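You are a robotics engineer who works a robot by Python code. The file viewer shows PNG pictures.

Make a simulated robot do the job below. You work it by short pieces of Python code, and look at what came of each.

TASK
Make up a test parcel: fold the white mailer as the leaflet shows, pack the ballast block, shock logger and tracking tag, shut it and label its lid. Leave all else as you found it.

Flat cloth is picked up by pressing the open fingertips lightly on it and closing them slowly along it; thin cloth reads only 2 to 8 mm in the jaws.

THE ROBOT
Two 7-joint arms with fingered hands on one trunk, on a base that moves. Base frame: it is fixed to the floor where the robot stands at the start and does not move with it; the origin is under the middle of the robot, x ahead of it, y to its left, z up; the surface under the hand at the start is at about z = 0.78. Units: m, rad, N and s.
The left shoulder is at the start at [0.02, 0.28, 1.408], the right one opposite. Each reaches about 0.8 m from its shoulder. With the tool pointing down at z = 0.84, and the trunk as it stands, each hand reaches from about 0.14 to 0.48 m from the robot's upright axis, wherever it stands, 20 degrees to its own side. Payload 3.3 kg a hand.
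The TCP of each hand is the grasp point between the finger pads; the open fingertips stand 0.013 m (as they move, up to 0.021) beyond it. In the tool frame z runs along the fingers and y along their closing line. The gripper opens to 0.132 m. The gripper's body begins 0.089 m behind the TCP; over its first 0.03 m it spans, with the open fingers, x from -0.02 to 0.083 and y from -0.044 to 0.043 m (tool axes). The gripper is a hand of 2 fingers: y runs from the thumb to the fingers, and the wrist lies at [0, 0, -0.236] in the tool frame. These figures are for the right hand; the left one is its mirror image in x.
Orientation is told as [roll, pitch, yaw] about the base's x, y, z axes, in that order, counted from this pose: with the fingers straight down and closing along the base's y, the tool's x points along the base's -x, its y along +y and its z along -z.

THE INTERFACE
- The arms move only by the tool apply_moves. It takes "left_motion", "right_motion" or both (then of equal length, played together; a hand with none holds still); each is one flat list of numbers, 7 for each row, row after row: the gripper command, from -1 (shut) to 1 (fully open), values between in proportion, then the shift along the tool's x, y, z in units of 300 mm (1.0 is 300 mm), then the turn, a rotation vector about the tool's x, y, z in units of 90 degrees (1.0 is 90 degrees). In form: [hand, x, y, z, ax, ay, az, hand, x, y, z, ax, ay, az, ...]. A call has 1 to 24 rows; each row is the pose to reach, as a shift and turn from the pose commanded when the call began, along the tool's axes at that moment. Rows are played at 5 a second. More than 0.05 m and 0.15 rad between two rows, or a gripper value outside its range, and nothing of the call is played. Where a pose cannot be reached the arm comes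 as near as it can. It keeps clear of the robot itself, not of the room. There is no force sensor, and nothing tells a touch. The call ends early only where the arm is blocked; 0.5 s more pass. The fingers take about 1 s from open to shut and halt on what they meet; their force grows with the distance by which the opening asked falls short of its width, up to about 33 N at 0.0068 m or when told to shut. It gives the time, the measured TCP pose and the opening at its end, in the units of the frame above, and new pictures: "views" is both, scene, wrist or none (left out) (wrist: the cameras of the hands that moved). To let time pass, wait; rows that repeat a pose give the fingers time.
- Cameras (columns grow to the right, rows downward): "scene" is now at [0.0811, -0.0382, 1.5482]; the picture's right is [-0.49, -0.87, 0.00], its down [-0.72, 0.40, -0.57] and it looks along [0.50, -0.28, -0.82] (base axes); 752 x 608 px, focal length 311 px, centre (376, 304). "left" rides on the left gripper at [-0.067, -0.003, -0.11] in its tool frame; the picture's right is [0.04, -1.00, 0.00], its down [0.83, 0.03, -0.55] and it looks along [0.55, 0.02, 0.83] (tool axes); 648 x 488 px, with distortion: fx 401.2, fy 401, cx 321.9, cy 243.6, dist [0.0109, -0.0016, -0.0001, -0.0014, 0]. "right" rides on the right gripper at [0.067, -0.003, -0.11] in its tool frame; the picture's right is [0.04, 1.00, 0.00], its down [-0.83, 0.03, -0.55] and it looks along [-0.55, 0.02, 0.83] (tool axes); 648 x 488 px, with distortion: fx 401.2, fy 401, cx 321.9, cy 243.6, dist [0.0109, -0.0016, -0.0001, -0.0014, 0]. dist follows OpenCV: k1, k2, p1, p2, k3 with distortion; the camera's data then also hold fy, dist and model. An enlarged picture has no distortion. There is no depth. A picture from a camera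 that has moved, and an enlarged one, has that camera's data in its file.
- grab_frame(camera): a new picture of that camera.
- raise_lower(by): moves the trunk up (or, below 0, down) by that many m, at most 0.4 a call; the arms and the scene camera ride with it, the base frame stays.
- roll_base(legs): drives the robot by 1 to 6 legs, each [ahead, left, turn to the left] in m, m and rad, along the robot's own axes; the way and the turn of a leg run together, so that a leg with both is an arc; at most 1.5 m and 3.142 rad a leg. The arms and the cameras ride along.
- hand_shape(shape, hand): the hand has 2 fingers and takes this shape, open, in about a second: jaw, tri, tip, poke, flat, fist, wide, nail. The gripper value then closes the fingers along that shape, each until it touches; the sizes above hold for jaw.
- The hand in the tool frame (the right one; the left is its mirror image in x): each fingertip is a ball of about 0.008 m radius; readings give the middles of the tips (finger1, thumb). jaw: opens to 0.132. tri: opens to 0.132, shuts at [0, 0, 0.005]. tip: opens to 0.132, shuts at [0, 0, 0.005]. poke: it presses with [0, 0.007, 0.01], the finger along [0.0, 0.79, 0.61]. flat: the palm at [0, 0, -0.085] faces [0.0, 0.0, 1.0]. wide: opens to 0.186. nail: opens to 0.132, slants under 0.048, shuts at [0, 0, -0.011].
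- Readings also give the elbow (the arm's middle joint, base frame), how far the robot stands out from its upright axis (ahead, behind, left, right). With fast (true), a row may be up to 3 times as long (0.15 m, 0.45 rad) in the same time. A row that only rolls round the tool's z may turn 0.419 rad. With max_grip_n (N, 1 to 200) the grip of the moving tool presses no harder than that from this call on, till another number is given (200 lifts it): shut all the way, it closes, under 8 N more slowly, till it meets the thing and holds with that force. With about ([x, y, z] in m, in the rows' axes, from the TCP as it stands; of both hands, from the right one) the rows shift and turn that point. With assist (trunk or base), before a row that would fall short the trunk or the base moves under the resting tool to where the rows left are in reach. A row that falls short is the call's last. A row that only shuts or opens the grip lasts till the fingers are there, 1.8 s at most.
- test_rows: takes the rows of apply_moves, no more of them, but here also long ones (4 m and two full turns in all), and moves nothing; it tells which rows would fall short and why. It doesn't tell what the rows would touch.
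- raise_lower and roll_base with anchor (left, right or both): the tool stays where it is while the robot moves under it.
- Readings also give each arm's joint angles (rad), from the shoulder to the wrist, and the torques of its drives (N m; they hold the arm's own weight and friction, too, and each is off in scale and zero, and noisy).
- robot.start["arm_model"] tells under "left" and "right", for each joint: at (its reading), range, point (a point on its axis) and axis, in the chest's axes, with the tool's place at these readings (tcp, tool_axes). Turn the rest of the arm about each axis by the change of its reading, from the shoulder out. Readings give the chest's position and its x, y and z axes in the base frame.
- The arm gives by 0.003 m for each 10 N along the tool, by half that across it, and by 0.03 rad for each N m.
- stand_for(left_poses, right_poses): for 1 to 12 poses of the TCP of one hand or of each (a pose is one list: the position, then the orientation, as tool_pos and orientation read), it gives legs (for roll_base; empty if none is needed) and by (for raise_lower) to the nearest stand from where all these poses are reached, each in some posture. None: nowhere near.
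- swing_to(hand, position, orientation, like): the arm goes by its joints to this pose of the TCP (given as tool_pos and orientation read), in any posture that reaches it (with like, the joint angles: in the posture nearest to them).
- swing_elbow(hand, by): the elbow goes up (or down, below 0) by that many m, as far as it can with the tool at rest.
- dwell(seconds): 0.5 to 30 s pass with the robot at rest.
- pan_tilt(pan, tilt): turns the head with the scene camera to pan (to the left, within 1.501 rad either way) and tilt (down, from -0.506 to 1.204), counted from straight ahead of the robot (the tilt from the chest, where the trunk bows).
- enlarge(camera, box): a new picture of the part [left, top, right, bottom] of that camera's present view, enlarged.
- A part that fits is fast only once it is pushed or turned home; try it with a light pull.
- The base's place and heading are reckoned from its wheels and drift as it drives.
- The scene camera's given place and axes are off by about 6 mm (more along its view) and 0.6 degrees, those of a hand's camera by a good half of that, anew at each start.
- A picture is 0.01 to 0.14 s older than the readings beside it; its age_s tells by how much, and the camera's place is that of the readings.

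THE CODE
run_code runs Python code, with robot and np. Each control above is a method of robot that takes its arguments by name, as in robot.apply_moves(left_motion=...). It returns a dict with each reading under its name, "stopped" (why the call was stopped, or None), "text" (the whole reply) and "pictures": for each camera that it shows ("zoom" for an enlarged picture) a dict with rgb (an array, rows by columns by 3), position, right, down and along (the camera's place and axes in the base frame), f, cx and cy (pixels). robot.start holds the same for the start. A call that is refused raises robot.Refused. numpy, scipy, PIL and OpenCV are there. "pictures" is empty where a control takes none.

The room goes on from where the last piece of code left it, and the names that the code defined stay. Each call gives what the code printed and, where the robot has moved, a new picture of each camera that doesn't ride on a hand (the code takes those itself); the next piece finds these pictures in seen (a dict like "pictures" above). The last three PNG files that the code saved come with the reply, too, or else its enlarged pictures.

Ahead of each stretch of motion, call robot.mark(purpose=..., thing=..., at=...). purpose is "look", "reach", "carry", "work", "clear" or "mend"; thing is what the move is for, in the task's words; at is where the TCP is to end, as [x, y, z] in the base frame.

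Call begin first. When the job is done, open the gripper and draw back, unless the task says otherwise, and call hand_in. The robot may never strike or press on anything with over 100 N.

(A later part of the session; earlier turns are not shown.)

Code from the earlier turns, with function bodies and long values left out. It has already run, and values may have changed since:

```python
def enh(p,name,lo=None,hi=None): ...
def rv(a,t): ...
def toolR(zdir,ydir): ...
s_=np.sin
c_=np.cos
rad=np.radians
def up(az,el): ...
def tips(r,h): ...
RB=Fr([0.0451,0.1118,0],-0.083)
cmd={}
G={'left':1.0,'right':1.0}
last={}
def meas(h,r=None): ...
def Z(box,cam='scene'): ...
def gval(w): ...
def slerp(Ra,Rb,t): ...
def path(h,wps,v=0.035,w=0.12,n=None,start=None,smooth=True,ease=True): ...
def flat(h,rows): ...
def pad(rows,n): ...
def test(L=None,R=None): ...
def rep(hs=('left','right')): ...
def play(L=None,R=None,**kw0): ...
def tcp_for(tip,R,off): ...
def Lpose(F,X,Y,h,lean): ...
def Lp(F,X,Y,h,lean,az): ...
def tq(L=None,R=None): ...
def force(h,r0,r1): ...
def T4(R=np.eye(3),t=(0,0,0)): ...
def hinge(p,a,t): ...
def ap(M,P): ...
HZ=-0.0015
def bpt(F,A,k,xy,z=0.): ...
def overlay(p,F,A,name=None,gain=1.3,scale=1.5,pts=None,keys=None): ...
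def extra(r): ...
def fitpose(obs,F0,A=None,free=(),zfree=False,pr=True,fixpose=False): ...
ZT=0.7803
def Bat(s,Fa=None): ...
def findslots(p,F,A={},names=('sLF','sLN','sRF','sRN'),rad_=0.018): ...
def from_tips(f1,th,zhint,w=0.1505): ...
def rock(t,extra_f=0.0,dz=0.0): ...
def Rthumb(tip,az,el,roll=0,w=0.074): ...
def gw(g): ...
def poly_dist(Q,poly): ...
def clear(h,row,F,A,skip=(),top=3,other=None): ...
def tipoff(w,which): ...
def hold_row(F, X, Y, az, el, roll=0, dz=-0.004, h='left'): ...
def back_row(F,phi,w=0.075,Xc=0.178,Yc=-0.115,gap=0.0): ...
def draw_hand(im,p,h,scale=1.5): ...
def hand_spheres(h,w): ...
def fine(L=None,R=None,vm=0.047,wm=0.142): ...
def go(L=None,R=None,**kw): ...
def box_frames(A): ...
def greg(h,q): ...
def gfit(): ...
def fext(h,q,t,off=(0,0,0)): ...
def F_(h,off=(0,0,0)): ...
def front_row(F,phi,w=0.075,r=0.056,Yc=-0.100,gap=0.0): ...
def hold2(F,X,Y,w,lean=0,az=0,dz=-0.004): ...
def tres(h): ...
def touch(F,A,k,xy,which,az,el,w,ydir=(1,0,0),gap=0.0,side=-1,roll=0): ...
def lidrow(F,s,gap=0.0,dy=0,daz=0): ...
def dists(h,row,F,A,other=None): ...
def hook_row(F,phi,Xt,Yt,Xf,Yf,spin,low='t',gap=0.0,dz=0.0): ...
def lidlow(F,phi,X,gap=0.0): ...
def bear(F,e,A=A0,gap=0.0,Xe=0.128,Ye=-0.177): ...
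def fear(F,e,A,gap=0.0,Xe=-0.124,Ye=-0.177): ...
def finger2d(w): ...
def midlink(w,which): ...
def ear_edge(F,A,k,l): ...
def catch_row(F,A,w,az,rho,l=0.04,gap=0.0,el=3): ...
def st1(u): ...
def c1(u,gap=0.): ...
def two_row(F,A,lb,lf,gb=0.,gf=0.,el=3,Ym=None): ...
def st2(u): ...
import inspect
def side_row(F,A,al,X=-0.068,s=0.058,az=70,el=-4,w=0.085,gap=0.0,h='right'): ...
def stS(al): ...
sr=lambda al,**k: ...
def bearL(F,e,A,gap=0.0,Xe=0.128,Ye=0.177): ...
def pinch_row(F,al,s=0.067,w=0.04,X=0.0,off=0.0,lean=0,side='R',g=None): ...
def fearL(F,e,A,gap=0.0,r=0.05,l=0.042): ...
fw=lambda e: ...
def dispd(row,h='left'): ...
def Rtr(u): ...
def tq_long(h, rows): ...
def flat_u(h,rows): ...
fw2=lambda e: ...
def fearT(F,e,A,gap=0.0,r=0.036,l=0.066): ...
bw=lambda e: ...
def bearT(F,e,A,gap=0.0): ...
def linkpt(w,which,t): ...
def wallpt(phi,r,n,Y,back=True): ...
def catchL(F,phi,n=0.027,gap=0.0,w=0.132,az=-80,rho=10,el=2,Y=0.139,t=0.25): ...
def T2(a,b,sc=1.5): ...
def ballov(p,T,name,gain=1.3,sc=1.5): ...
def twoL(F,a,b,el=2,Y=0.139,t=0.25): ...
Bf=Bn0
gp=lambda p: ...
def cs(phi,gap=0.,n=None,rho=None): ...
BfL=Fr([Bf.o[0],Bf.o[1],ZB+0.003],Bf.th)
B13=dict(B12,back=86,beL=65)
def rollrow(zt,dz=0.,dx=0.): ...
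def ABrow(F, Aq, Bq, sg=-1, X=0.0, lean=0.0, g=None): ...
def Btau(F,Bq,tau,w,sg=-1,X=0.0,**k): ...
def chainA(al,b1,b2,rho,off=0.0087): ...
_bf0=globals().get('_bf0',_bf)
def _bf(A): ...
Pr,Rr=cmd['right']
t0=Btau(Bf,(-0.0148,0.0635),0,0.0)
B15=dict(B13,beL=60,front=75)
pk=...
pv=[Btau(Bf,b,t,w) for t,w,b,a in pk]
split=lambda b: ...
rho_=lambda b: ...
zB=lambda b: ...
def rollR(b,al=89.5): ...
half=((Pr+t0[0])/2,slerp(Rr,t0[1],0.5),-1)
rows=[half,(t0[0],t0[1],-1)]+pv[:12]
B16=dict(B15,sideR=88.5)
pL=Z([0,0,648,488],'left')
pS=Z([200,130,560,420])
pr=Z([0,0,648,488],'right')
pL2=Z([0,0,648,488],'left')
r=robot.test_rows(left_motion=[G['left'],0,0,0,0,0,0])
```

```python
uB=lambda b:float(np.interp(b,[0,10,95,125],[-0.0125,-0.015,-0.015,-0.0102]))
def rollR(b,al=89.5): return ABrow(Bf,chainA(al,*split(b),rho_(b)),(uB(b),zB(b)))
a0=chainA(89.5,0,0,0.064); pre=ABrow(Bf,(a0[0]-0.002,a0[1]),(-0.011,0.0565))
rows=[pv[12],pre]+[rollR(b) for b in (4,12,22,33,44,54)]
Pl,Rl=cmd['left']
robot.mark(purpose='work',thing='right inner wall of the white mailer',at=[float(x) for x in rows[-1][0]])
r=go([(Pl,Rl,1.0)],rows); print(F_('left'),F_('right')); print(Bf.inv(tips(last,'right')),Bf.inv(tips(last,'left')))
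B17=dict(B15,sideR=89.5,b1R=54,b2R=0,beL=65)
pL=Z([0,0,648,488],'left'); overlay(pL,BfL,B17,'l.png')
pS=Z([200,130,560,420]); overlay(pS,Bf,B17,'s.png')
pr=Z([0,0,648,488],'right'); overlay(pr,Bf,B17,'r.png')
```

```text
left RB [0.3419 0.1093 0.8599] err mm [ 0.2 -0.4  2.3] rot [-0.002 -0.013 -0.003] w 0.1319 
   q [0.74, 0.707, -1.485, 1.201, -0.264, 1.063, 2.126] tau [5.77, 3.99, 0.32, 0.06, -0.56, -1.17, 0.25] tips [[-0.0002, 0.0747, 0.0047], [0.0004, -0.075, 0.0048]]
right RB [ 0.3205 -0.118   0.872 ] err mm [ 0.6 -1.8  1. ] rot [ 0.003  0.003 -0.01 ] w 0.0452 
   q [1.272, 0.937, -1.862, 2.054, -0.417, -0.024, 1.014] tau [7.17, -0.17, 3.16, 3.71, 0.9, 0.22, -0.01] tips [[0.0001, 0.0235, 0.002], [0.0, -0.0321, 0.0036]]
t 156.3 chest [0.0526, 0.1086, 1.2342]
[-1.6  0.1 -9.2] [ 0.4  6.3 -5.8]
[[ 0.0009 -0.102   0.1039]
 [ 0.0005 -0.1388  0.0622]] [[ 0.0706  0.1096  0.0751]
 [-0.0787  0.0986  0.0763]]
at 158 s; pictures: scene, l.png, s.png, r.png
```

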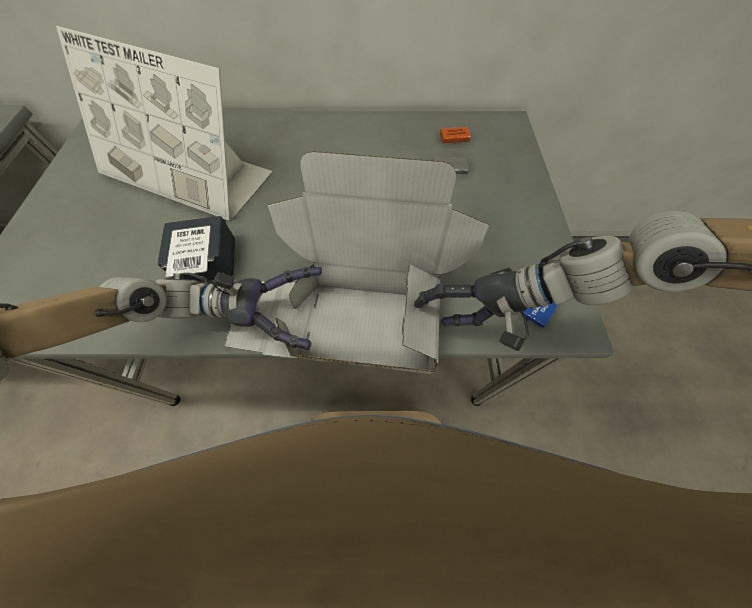

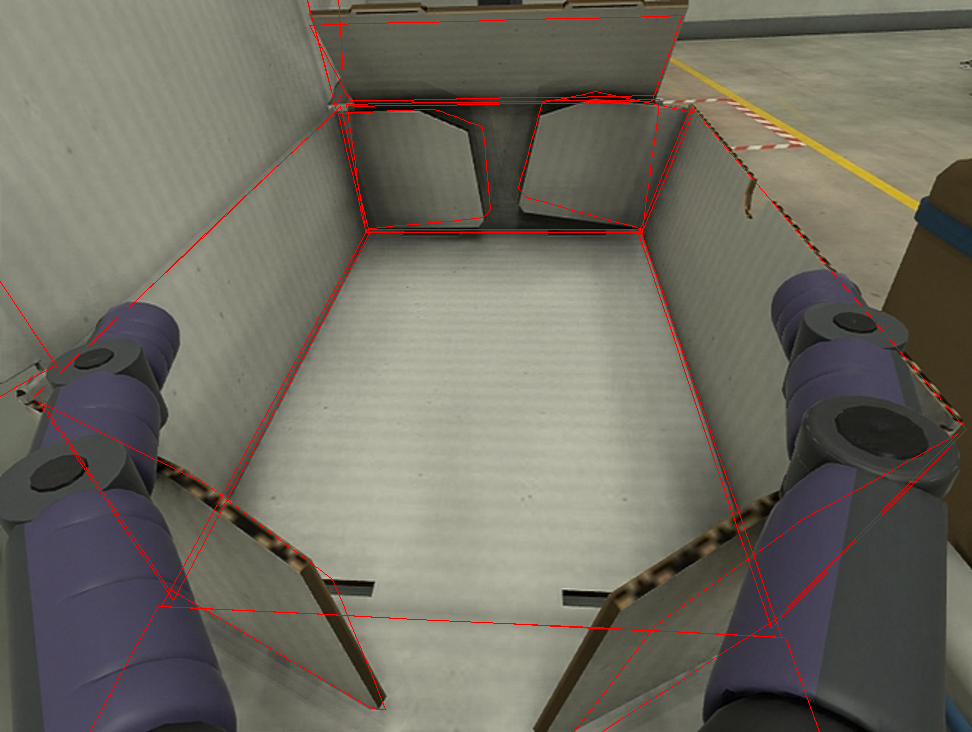

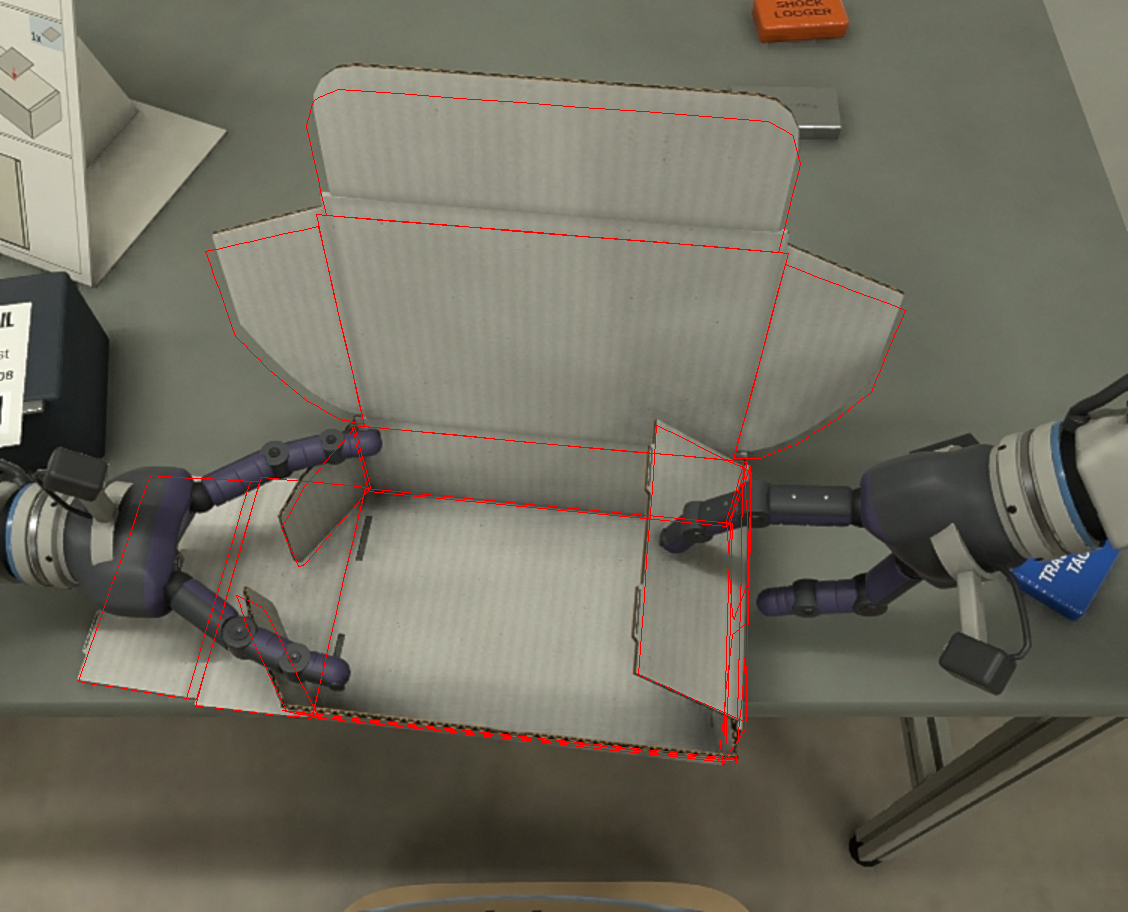

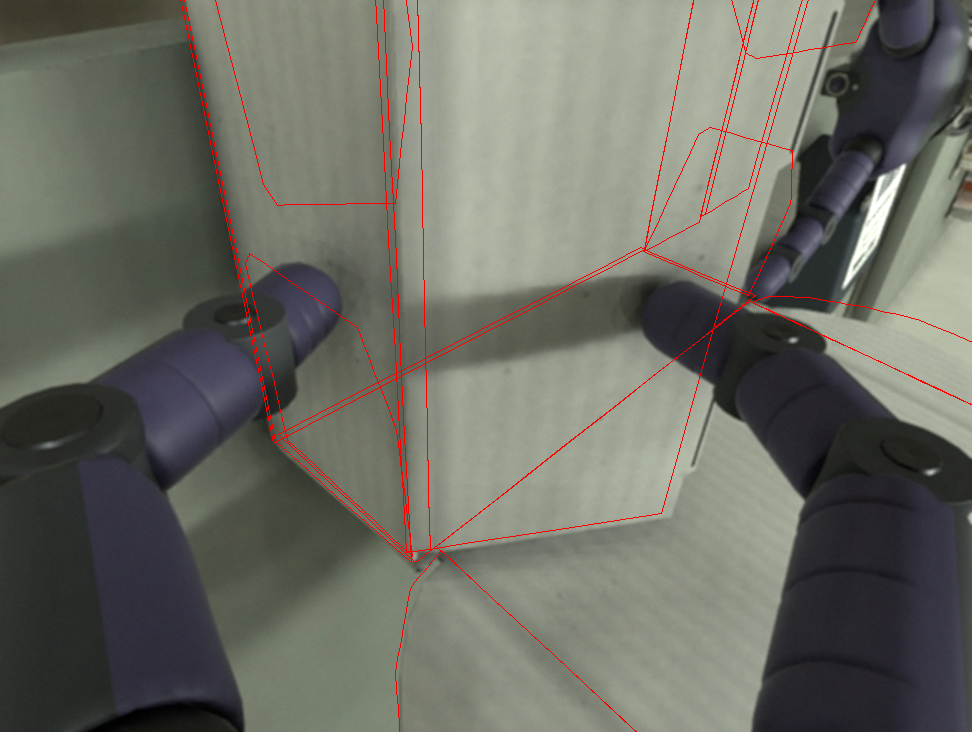

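```python
pz=Z([195,0,480,214],'left'); overlay(pz,BfL,dict(B17,beR=100,feR=100,back=83.5,front=77),'z.png',gain=2.0); enh(pz,'e.png')
pz2=Z([410,255,530,385]); enh(pz2,'s.png')
```

```text
at 158 s; pictures: z.png, e.png, s.png
```

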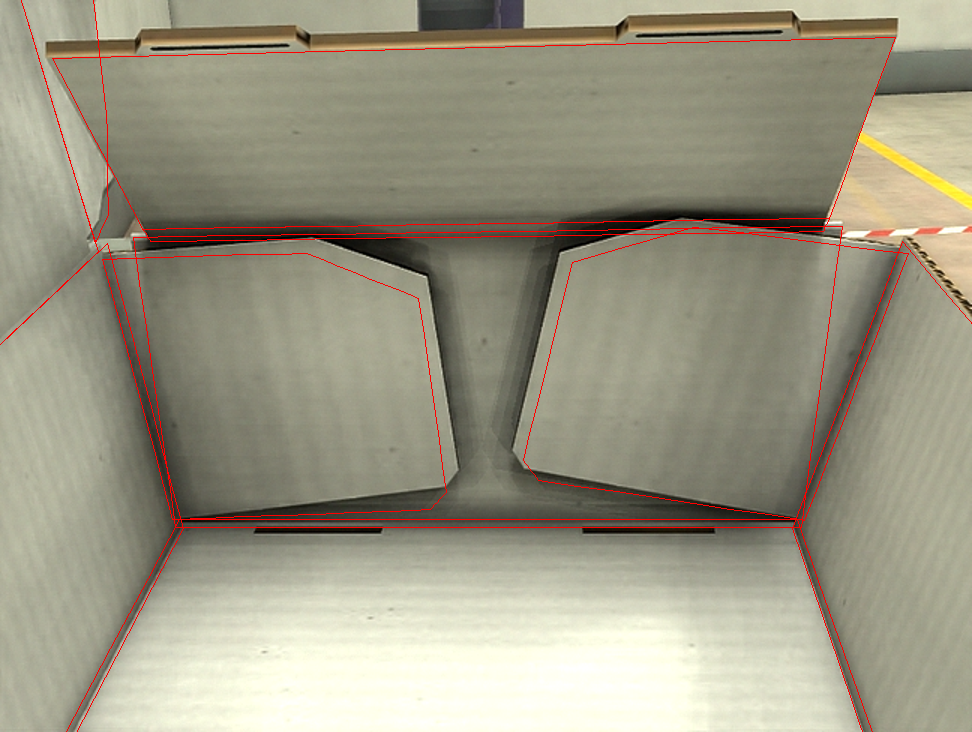

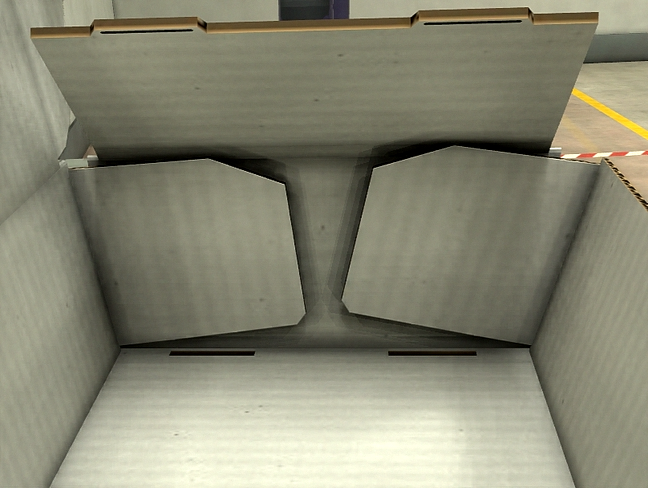

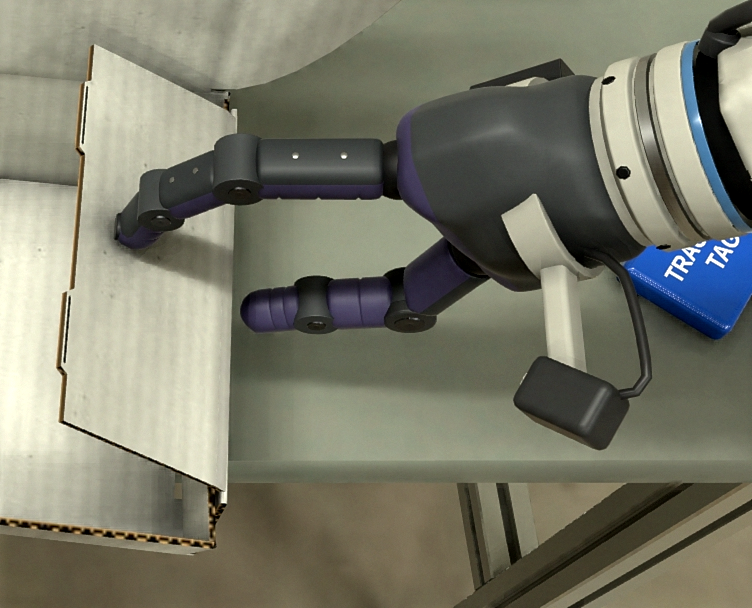

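```python
rows=[rollR(b,al=np.interp(b,[54,90],[89.5,88.5])) for b in (62,72,83,94,105,116,126)]
robot.mark(purpose='work',thing='right inner wall of the white mailer',at=[float(x) for x in rows[-1][0]])
r=go(R=rows); print(F_('left'),F_('right')); print(Bf.inv(tips(last,'right')),Bf.inv(tips(last,'left')))
B18=dict(B17,sideR=88.5,b1R=95,b2R=31,back=84,front=80)
pL=Z([0,0,648,488],'left'); overlay(pL,BfL,B18,'l.png')
pS=Z([200,130,560,420]); overlay(pS,Bf,B18,'s.png')
pr=Z([0,0,648,488],'right'); overlay(pr,Bf,B18,'r.png')
```

```text
!! None []
right RB [ 0.3213 -0.1037  0.8502] err mm [ 0.4  3.9 12.7] rot [ 0.027 -0.006 -0.003] w 0.0442 
   q [1.566, 0.33, -1.906, 1.939, -1.065, -0.171, 1.682] tau [2.84, -0.1, -2.8, -1.86, -1.94, -0.14, -0.1] tips [[-0.0001, 0.0239, 0.0004], [0.0002, -0.0299, 0.0041]]
Traceback (most recent call last):
  File "code130", line 3, in <module>
    r=go(R=rows); print(F_('left'),F_('right')); print(Bf.inv(tips(last,'right')),Bf.inv(tips(last,'left')))
  File "code41", line 14, in go
    return play(L,R,**kw)
  File "code21", line 51, in play
    if bad: rep(D.keys()); raise RuntimeError('short at rows %d-%d'%(a,b))
                           ^^^^^^^^^^^^^^^^^^^^^^^^^^^^^^^^^^^^^^^^^^^^^^^
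RuntimeError: short at rows 0-7
at 160 s; pictures: scene
```

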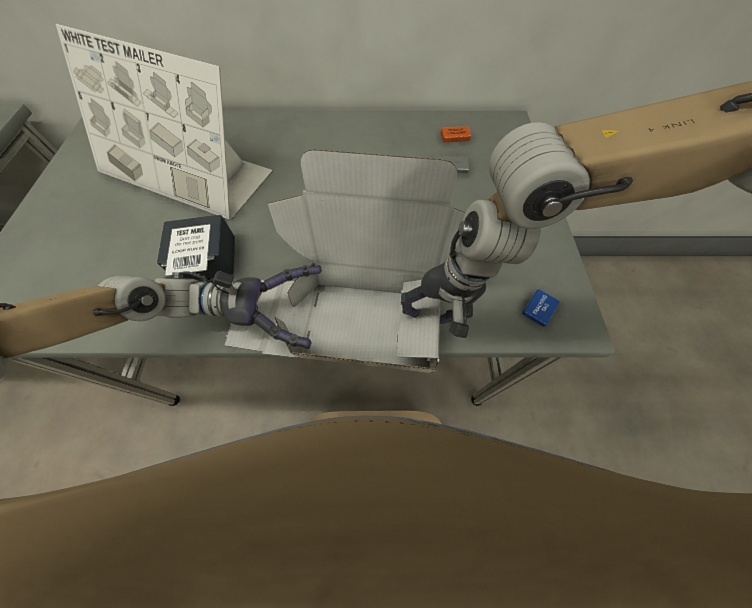

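```python
print(F_('left'),F_('right')); print(Bf.inv(tips(last,'right')),Bf.inv(tips(last,'left')))
B18=dict(B17,sideR=88.5,b1R=95,b2R=10,back=84,front=80)
pz=Z([195,0,480,214],'left'); overlay(pz,BfL,B18,'l.png',gain=2.0)
pS=Z([370,255,510,385]); overlay(pS,Bf,B18,'s.png')
pr=Z([0,0,648,488],'right'); overlay(pr,Bf,B18,'r.png')
```

```text
[-2.3 -0.6 -8.1] [  2.   -1.6 -28.4]
[[ 0.0001 -0.0816  0.0704]
 [-0.0003 -0.1338  0.0566]] [[ 0.0688  0.1096  0.0751]
 [-0.078   0.0994  0.0772]]
at 160 s; pictures: l.png, s.png, r.png
```

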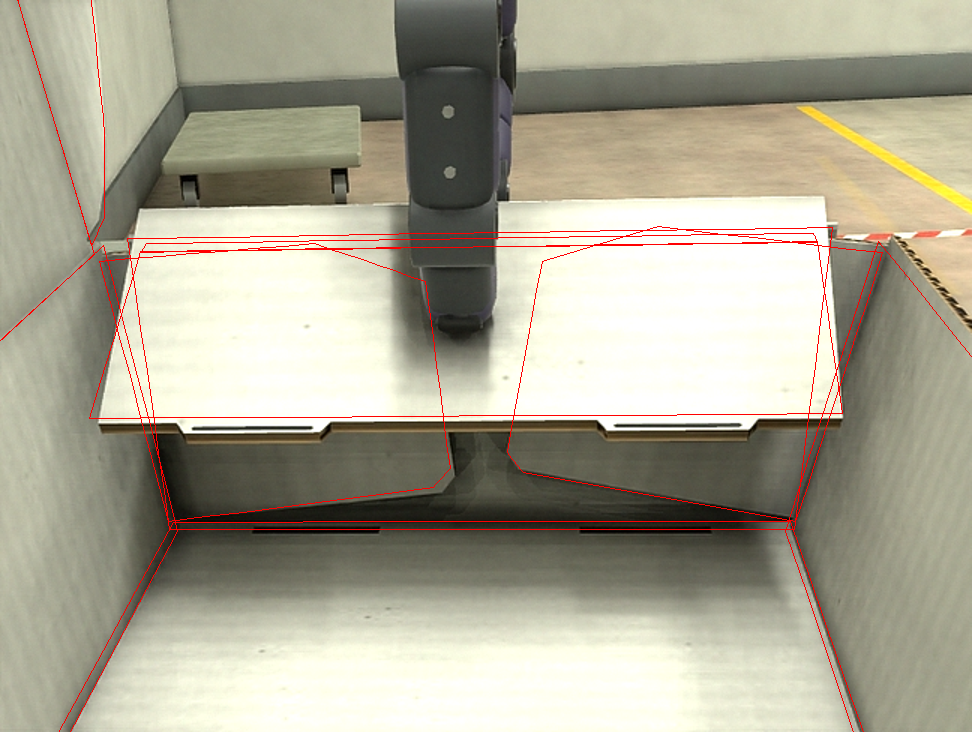

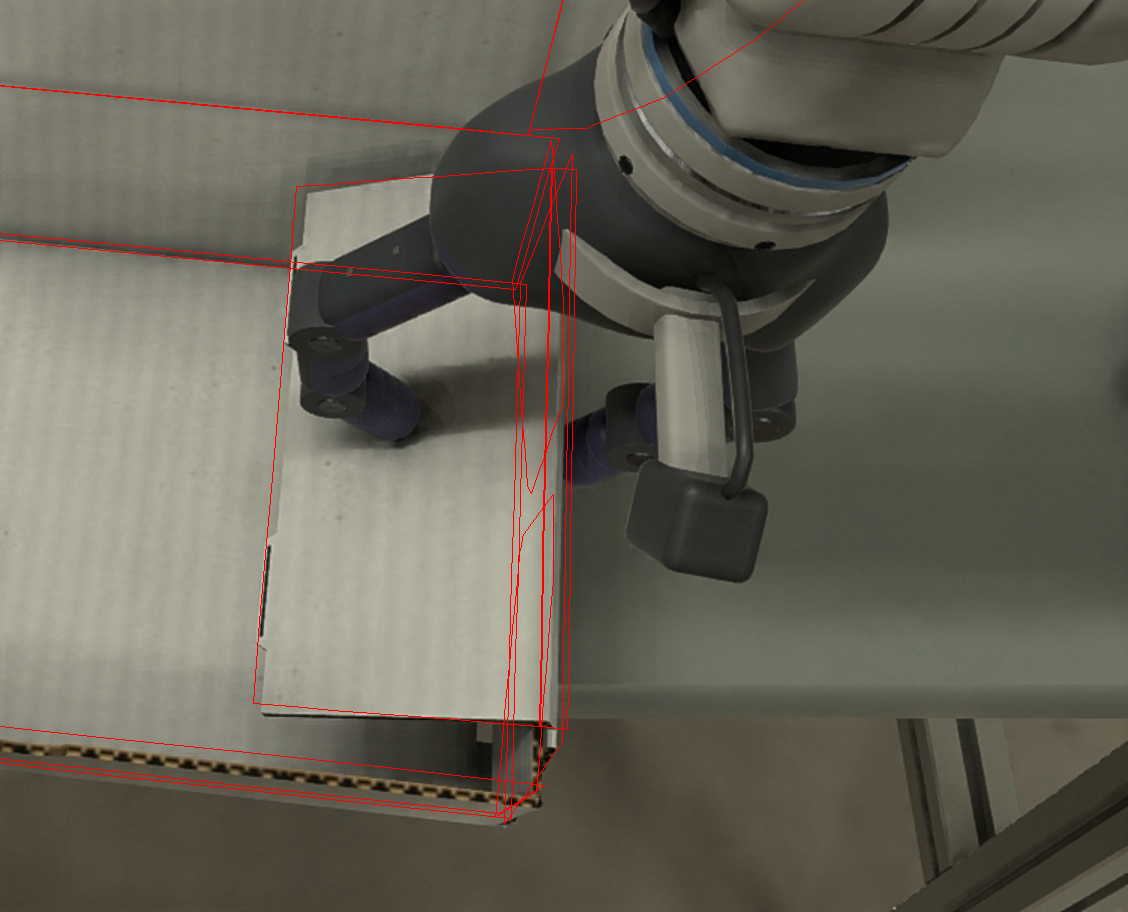

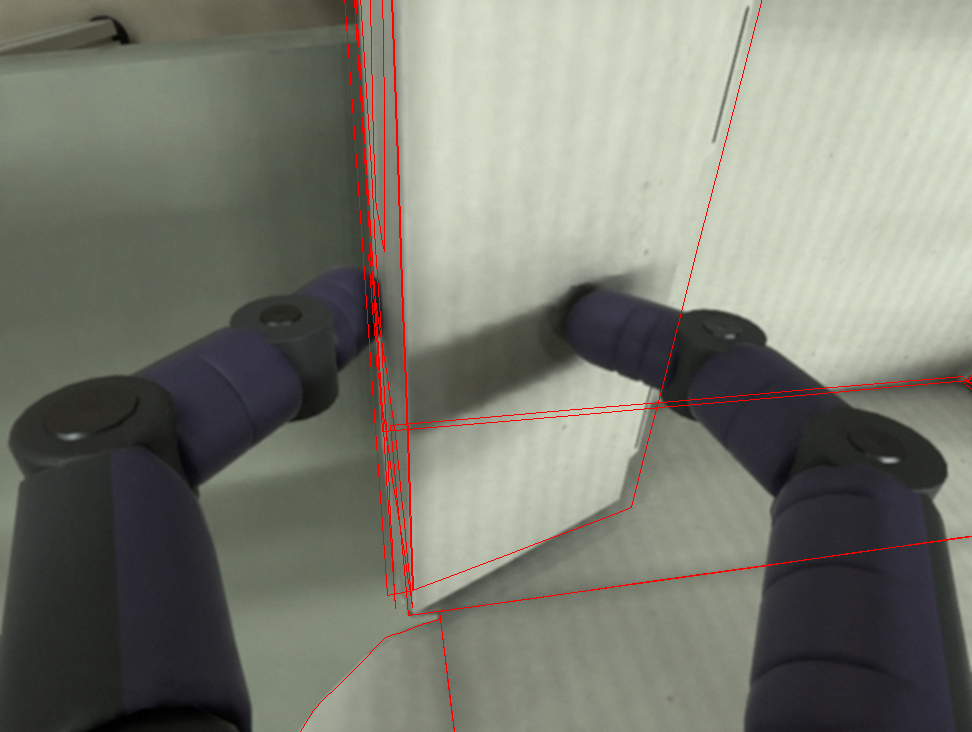

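```python
Pm,Rm=meas('right'); Pr,Rr=cmd['right']
ease_=(Pm+[0,0,0.001],Rm,gval(0.046))
Rr_=[((Pr+ease_[0])/2,slerp(Rr,Rm,0.5),ease_[2]),ease_,ease_]
Pl,Rl=cmd['left']
def lrow(u):
    Q=rv(Bf.R@np.array([0,1.,0]),-0.018*u)
    return (Pl+Bf.R@np.array([0.002*u,0.012*u,-0.0042*u]),Q@Rl,1.0)
print([Bf.inv(lrow(1)[0]+lrow(1)[1]@linkpt(0.132,k,0.5)).round(4) for k in 'ft'],[Bf.inv(Pl+Rl@linkpt(0.132,k,0.5)).round(4) for k in 'ft'])
Lr=[(Pl,Rl,1.0),(Pl,Rl,1.0)]+[lrow(u) for u in (0.25,0.5,0.75,1)]
robot.mark(purpose='mend',thing='right inner wall of the white mailer (caught on the ear)',at=[float(x) for x in Lr[-1][0]])
r=go(Lr,Rr_); print(F_('left'),F_('right')); print(Bf.inv(tips(last,'right')),Bf.inv(tips(last,'left')))
B19=dict(B18,b1R=10,b2R=98,back=88,front=86,beL=42,feL=43,sideR=90,beR=90,feR=90)
pL=Z([0,0,648,488],'left'); overlay(pL,BfL,B19,'l.png',gain=1.6)
pS=Z([200,130,560,420]); overlay(pS,Bf,B19,'s.png')
```

```text
[array([0.0576, 0.1575, 0.0704]), array([-0.0674,  0.148 ,  0.0713])] [array([0.0556, 0.1455, 0.0735]), array([-0.0693,  0.136 ,  0.0767])]
left RB [0.3452 0.1188 0.857 ] err mm [ 0.1 -2.5  3.6] rot [ 0.001 -0.007 -0.   ] w 0.1296 
   q [0.747, 0.721, -1.489, 1.187, -0.267, 1.089, 2.114] tau [5.55, 4.62, 0.45, -0.91, -0.43, -1.48, 0.09] tips [[0.0004, 0.0736, 0.0049], [0.0003, -0.0728, 0.0052]]
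right RB [ 0.3224 -0.1025  0.8509] err mm [ 1.1  1.2 -0.3] rot [ 0.002 -0.003 -0.007] w 0.0454 
   q [1.569, 0.328, -1.897, 1.955, -1.075, -0.176, 1.703] tau [8.99, 0.03, 3.19, 1.05, 0.38, 0.08, -0.06] tips [[0.0005, 0.0301, 0.0045], [-0.0002, -0.032, 0.0042]]
t 161.5 chest [0.0534, 0.1093, 1.2311]
[ -0.5   1.2 -10.1] [-0.2  1.4 -6.7]
[[ 0.0007 -0.0735  0.0683]
 [ 0.0009 -0.1345  0.0568]] [[ 0.0717  0.1194  0.0724]
 [-0.0743  0.108   0.0726]]
at 162 s; pictures: scene, l.png, s.png
```

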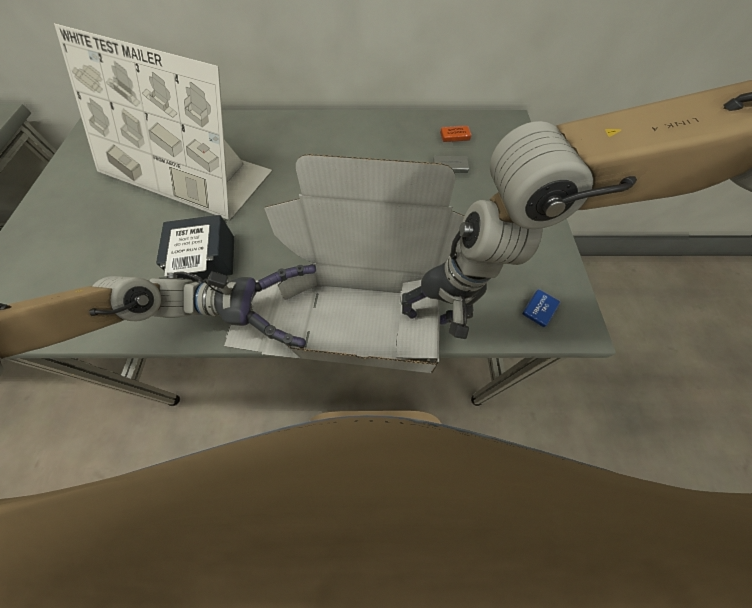

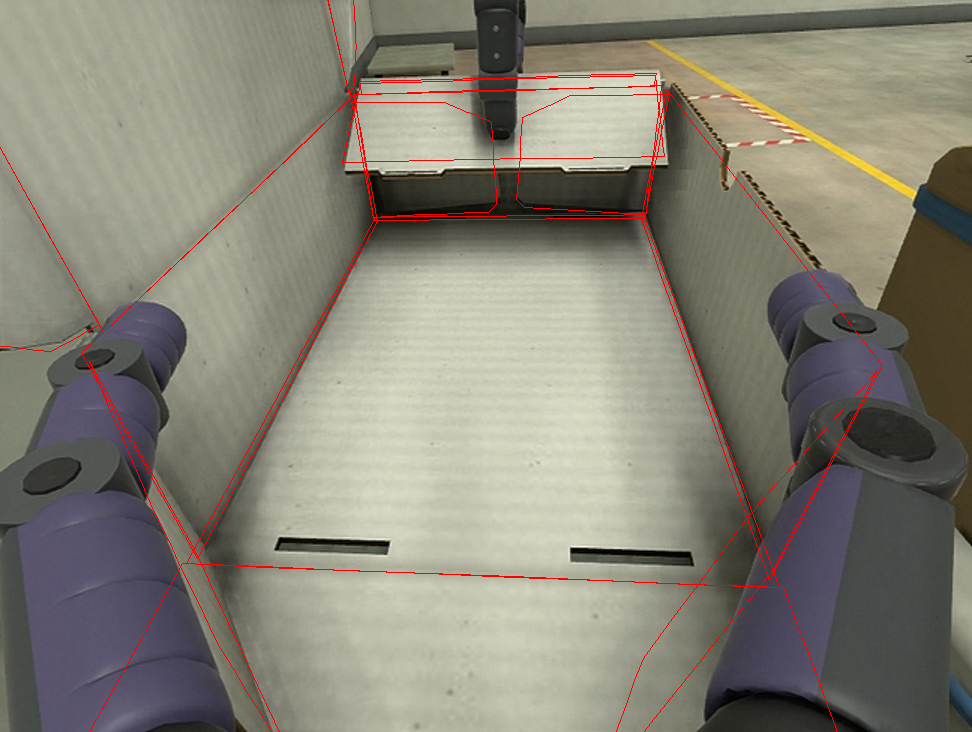

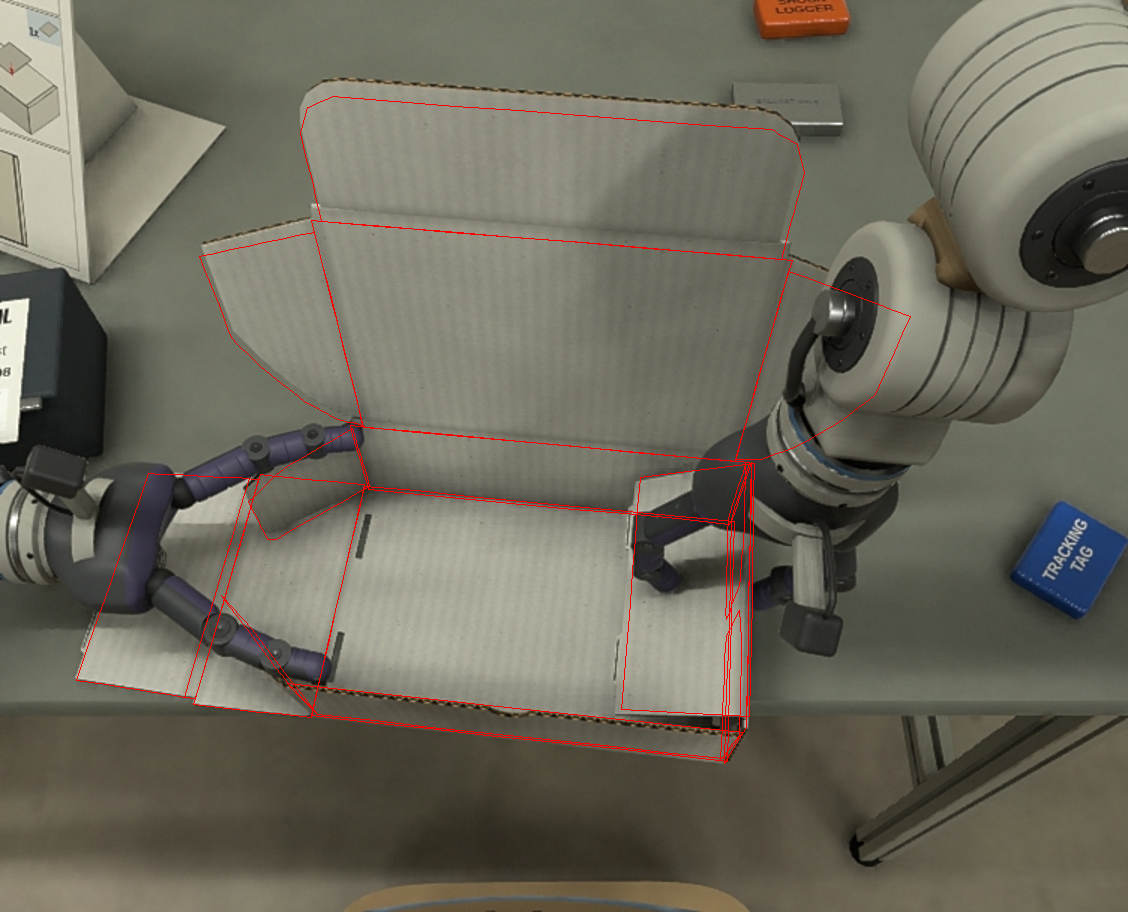

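```python
def uz(h,F=None):
    T=(F or Bf).inv(tips(last,h)); return np.c_[0.1265-np.abs(T[:,1]),T[:,2]].round(4)
print(uz('right'))
rows=[ABrow(Bf,(0.0525,0.064),(-0.0095,0.054)),ABrow(Bf,(0.0515,0.059),(-0.0095,0.051))]
print([gw(r[2]) for r in rows])
robot.mark(purpose='work',thing='right inner wall of the white mailer',at=[float(x) for x in rows[-1][0]])
r=go(R=rows); print(F_('left'),F_('right')); print(uz('right'),Bf.inv(tips(last,'left')))
B20=dict(B19,b1R=20,b2R=100,back=86,front=85)
pz=Z([195,0,480,214],'left'); overlay(pz,BfL,B20,'l.png',gain=2.0)
pS=Z([370,255,510,385]); overlay(pS,Bf,B20,'s.png')
```

```text
[[ 0.053   0.0683]
 [-0.008   0.0568]]
[0.045801273872430326, 0.04452235366108809]
right RB [ 0.3216 -0.1015  0.8436] err mm [ 0.4  3.2 -0.3] rot [-0.001 -0.001 -0.004] w 0.0442 
   q [1.569, 0.26, -1.911, 1.897, -1.119, -0.15, 1.723] tau [8.43, 0.1, 2.75, 0.61, 0.2, -0.07, -0.08] tips [[-0.0002, 0.0279, 0.0036], [-0.0003, -0.0308, 0.005]]
t 162.8 chest [0.0536, 0.1097, 1.2311]
[ 0.7  1.1 -5.9] [ 0.5  1.1 -9.3]
[[ 0.0517  0.0597]
 [-0.0063  0.0507]] [[ 0.0719  0.1199  0.0698]
 [-0.0748  0.1075  0.0727]]
at 163 s; pictures: scene, l.png, s.png
```

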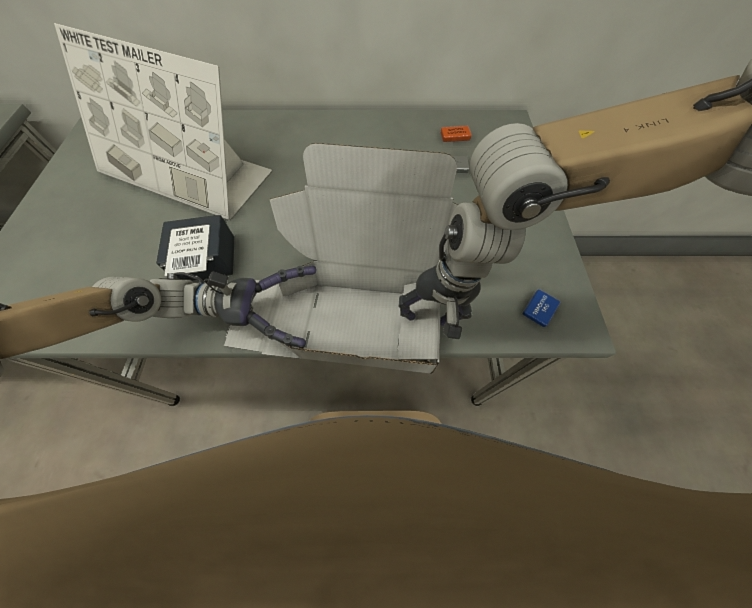

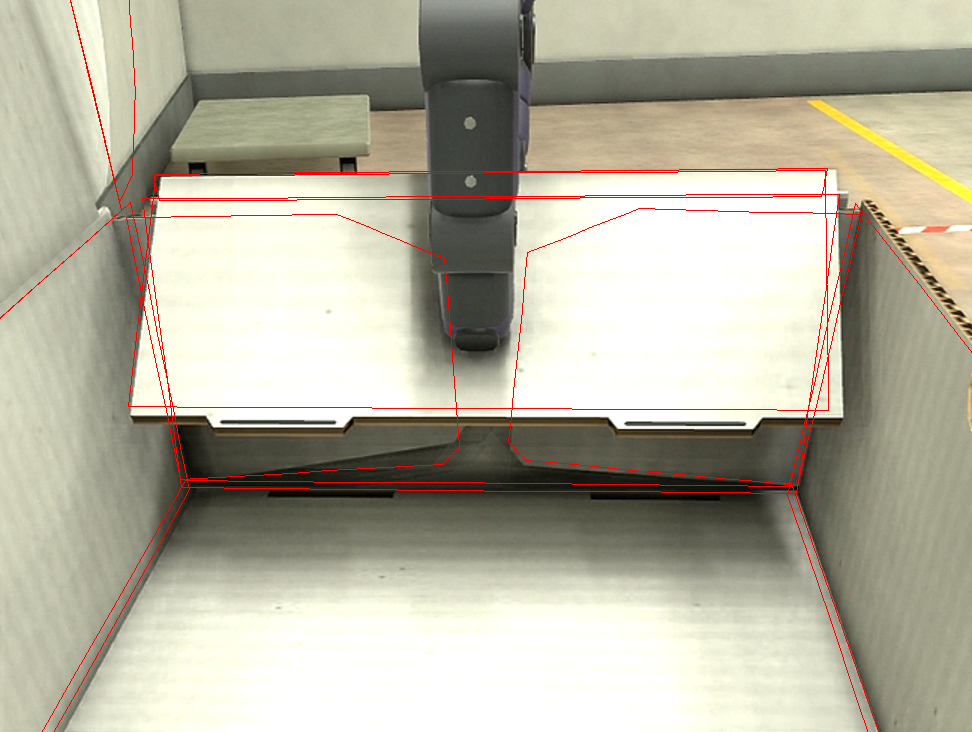

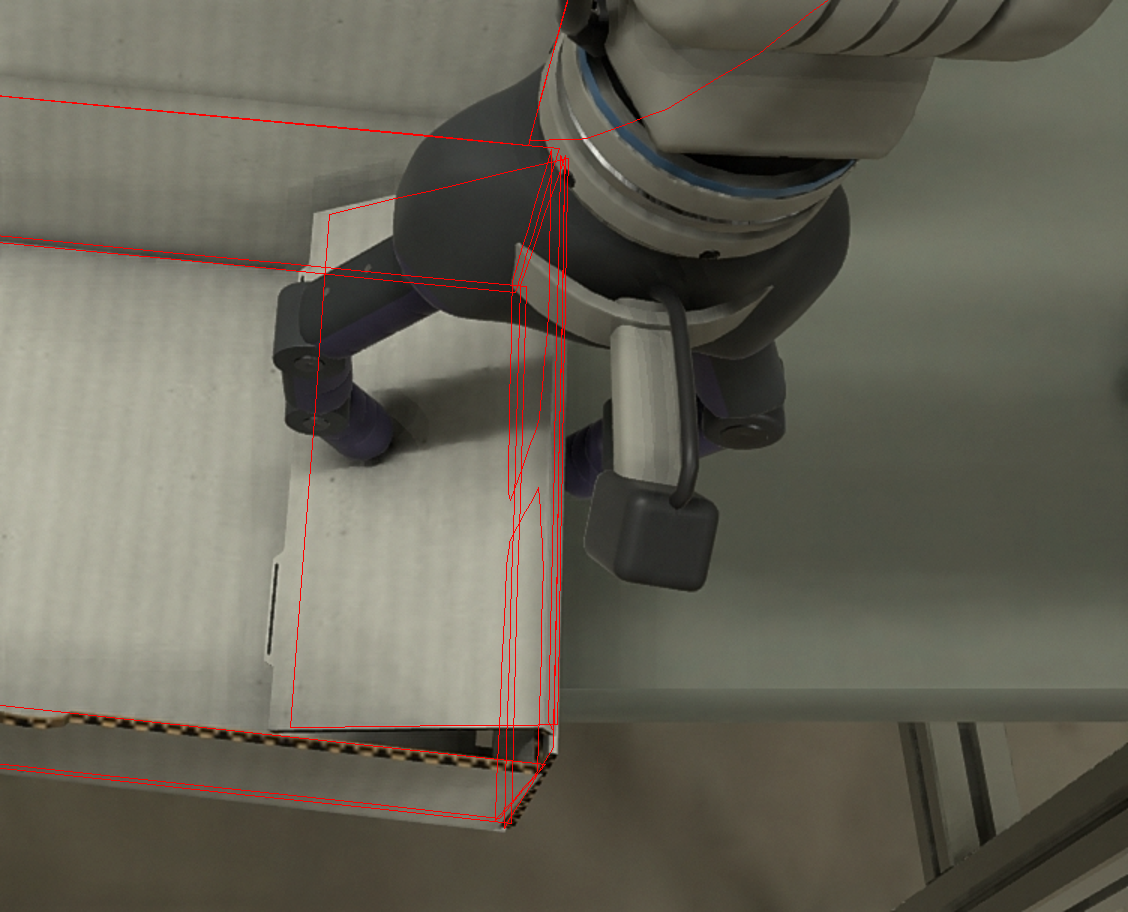

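```python
B21=dict(B20,back=79,beL=50)
pL=Z([0,0,648,488],'left'); overlay(pL,BfL,B21,'l.png',gain=1.6)
pS2=Z([215,250,345,365]); overlay(pS2,Bf,B21,'z.png')
pr=Z([0,0,648,488],'right'); overlay(pr,Bf,B21,'r.png')
```

```text
at 163 s; pictures: l.png, z.png, r.png
```

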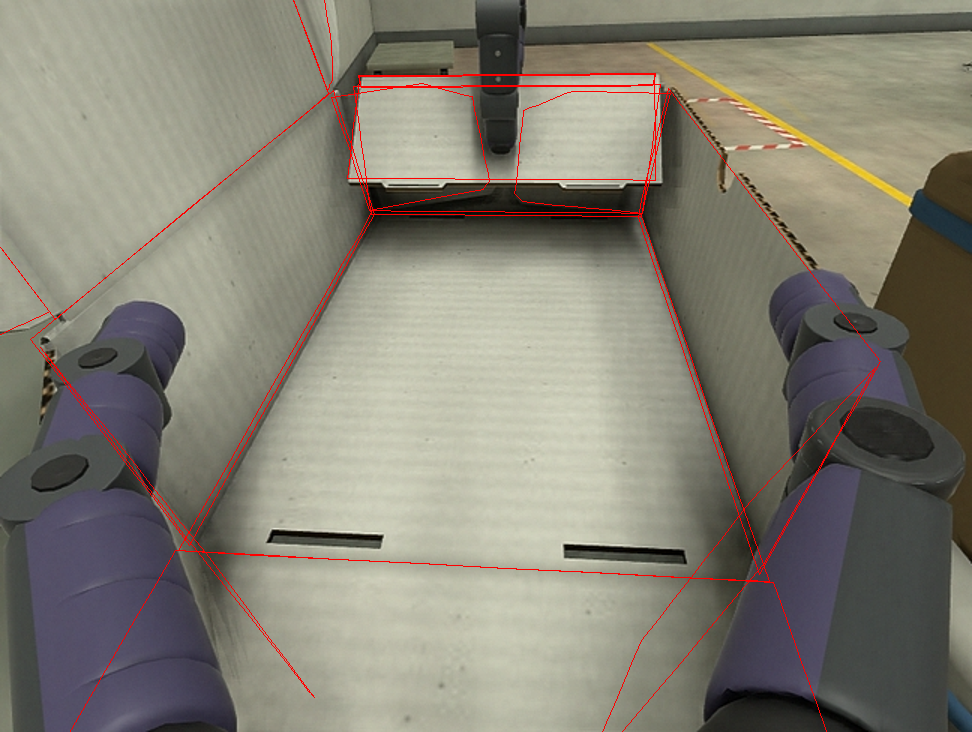

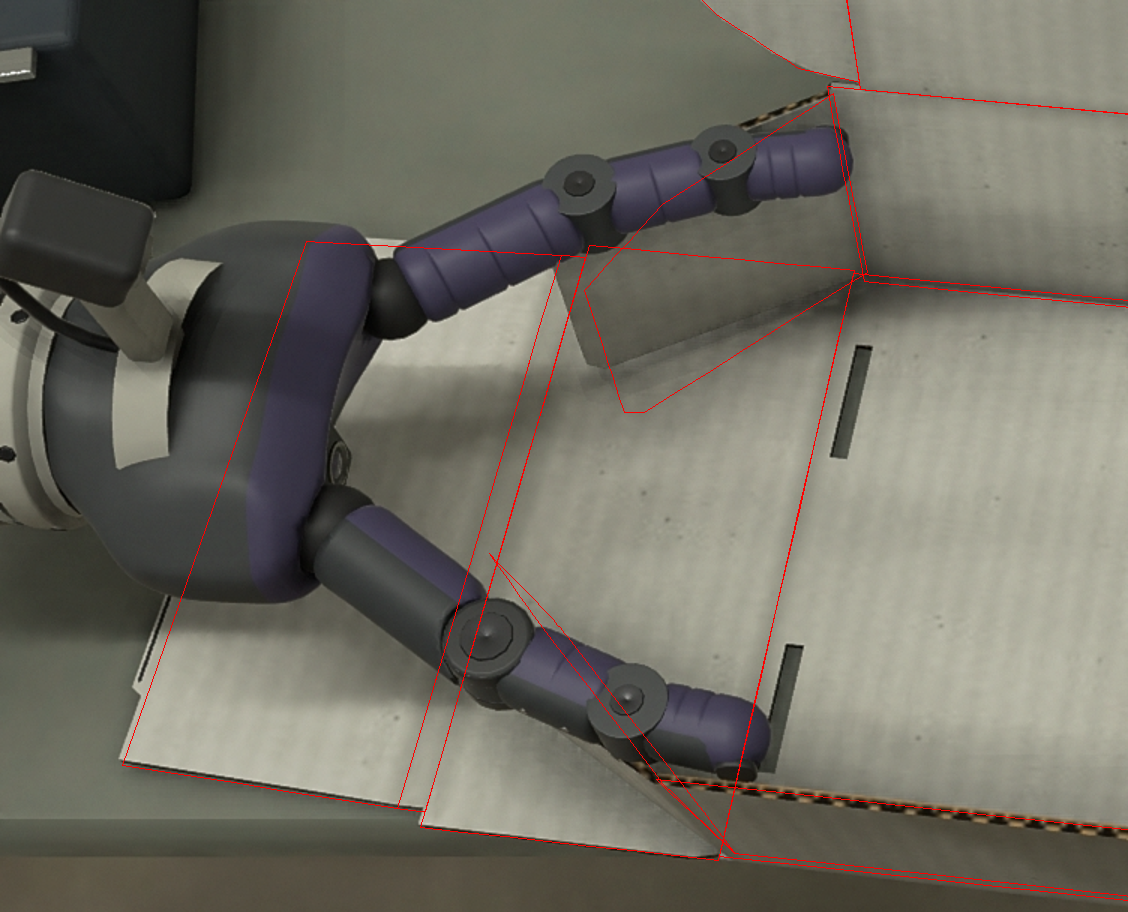

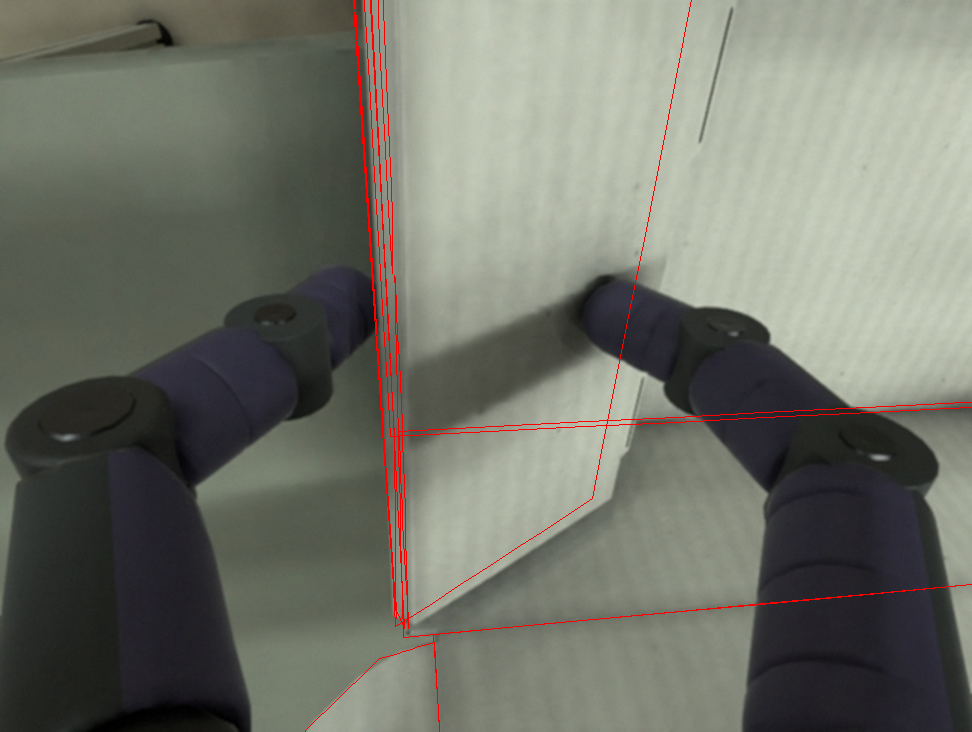

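```python
_f2=globals().get('_f2',finger2d)
def finger2d(w):
    if w<=0.1321: return _f2(w)
    yb=w/2+0.0085; th=np.arcsin((yb-0.03)/0.105); b=np.array([0.03,-0.0895]); d=np.array([s_(th),c_(th)])
    return b,b+0.05*d,b+0.083*d,b+0.105*d
def clearw(h,row,w,F,A,**k): return clear(h,(row[0],row[1],2*w/0.132-1),F,A,**k)
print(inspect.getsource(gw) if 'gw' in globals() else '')
def dispw(row,w):
    P,R,g=row; C,r,nm=hand_spheres('left',w); Wr=RB.inv(P+C@R.T)
    lo=np.array([0.43,0.30,0.7]); hi=np.array([0.575,0.435,ZT+0.075]); d=np.linalg.norm(np.maximum(0,np.maximum(lo-Wr,Wr-hi)),axis=1)-r
    return '%s-disp %.0f'%(nm[d.argmin()],d.min()*1000)
B22=dict(B21,back=79.5,front=80,beL=48,feL=50)
Rw=Bf.r(toolR(up(-90,16),[1,0,0]))
Pl,Rl=cmd['left']; print(Bf.inv(Pl))
o1=(Pl+[0,0,0.014],Rl,1.0); o2=(Bf.p([0,0.148,0.088]),slerp(Rl,Rw,0.6),1.0)
for r in (o1,o2): print(Bf.inv(r[0]).round(3),clearw('left',r,0.132,Bf,B22,top=4),dispw(r,0.132))
for w in (0.15,0.17,0.186): print(w,clearw('left',o2,w,Bf,B22,top=4),dispw(o2,w))
for Y,z in ((0.146,0.07),(0.14,0.05),(0.13,0.04),(0.12,0.036),(0.113,0.034)):
    r=(Bf.p([0,Y,z]),Rw,1.0); print(Y,z,clearw('left',r,0.186,Bf,B22,top=6),dispw(r,0.186))
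for w in (0.18,0.174,0.168): print(w,clearw('left',r,w,Bf,dict(B22,back=90,front=90,beL=55,feL=55),top=8))
```

```text
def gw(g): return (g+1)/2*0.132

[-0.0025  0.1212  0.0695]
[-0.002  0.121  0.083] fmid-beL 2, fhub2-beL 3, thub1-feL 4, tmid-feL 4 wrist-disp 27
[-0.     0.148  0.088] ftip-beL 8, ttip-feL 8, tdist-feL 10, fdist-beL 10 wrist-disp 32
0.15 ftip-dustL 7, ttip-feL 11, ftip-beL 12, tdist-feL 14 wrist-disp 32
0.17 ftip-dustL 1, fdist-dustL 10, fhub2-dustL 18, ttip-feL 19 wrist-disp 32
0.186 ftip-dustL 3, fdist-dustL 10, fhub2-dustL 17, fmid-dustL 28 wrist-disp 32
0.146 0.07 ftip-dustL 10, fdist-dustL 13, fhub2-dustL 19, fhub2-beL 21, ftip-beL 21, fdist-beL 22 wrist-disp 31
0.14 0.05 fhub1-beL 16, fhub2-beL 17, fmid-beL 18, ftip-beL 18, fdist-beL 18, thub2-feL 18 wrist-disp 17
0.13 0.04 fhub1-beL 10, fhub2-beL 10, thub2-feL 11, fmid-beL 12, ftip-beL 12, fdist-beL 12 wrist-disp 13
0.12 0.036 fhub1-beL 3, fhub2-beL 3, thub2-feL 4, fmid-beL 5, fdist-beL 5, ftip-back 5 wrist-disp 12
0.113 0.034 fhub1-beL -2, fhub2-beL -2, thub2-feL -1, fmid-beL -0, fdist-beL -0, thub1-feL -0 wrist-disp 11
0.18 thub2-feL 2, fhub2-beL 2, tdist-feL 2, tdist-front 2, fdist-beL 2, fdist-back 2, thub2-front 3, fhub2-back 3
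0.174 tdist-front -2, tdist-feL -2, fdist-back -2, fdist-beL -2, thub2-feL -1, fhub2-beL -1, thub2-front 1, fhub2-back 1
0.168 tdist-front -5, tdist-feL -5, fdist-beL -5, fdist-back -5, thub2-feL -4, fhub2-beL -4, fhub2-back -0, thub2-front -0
at 163 s; pictures: none, as the robot has not moved
```

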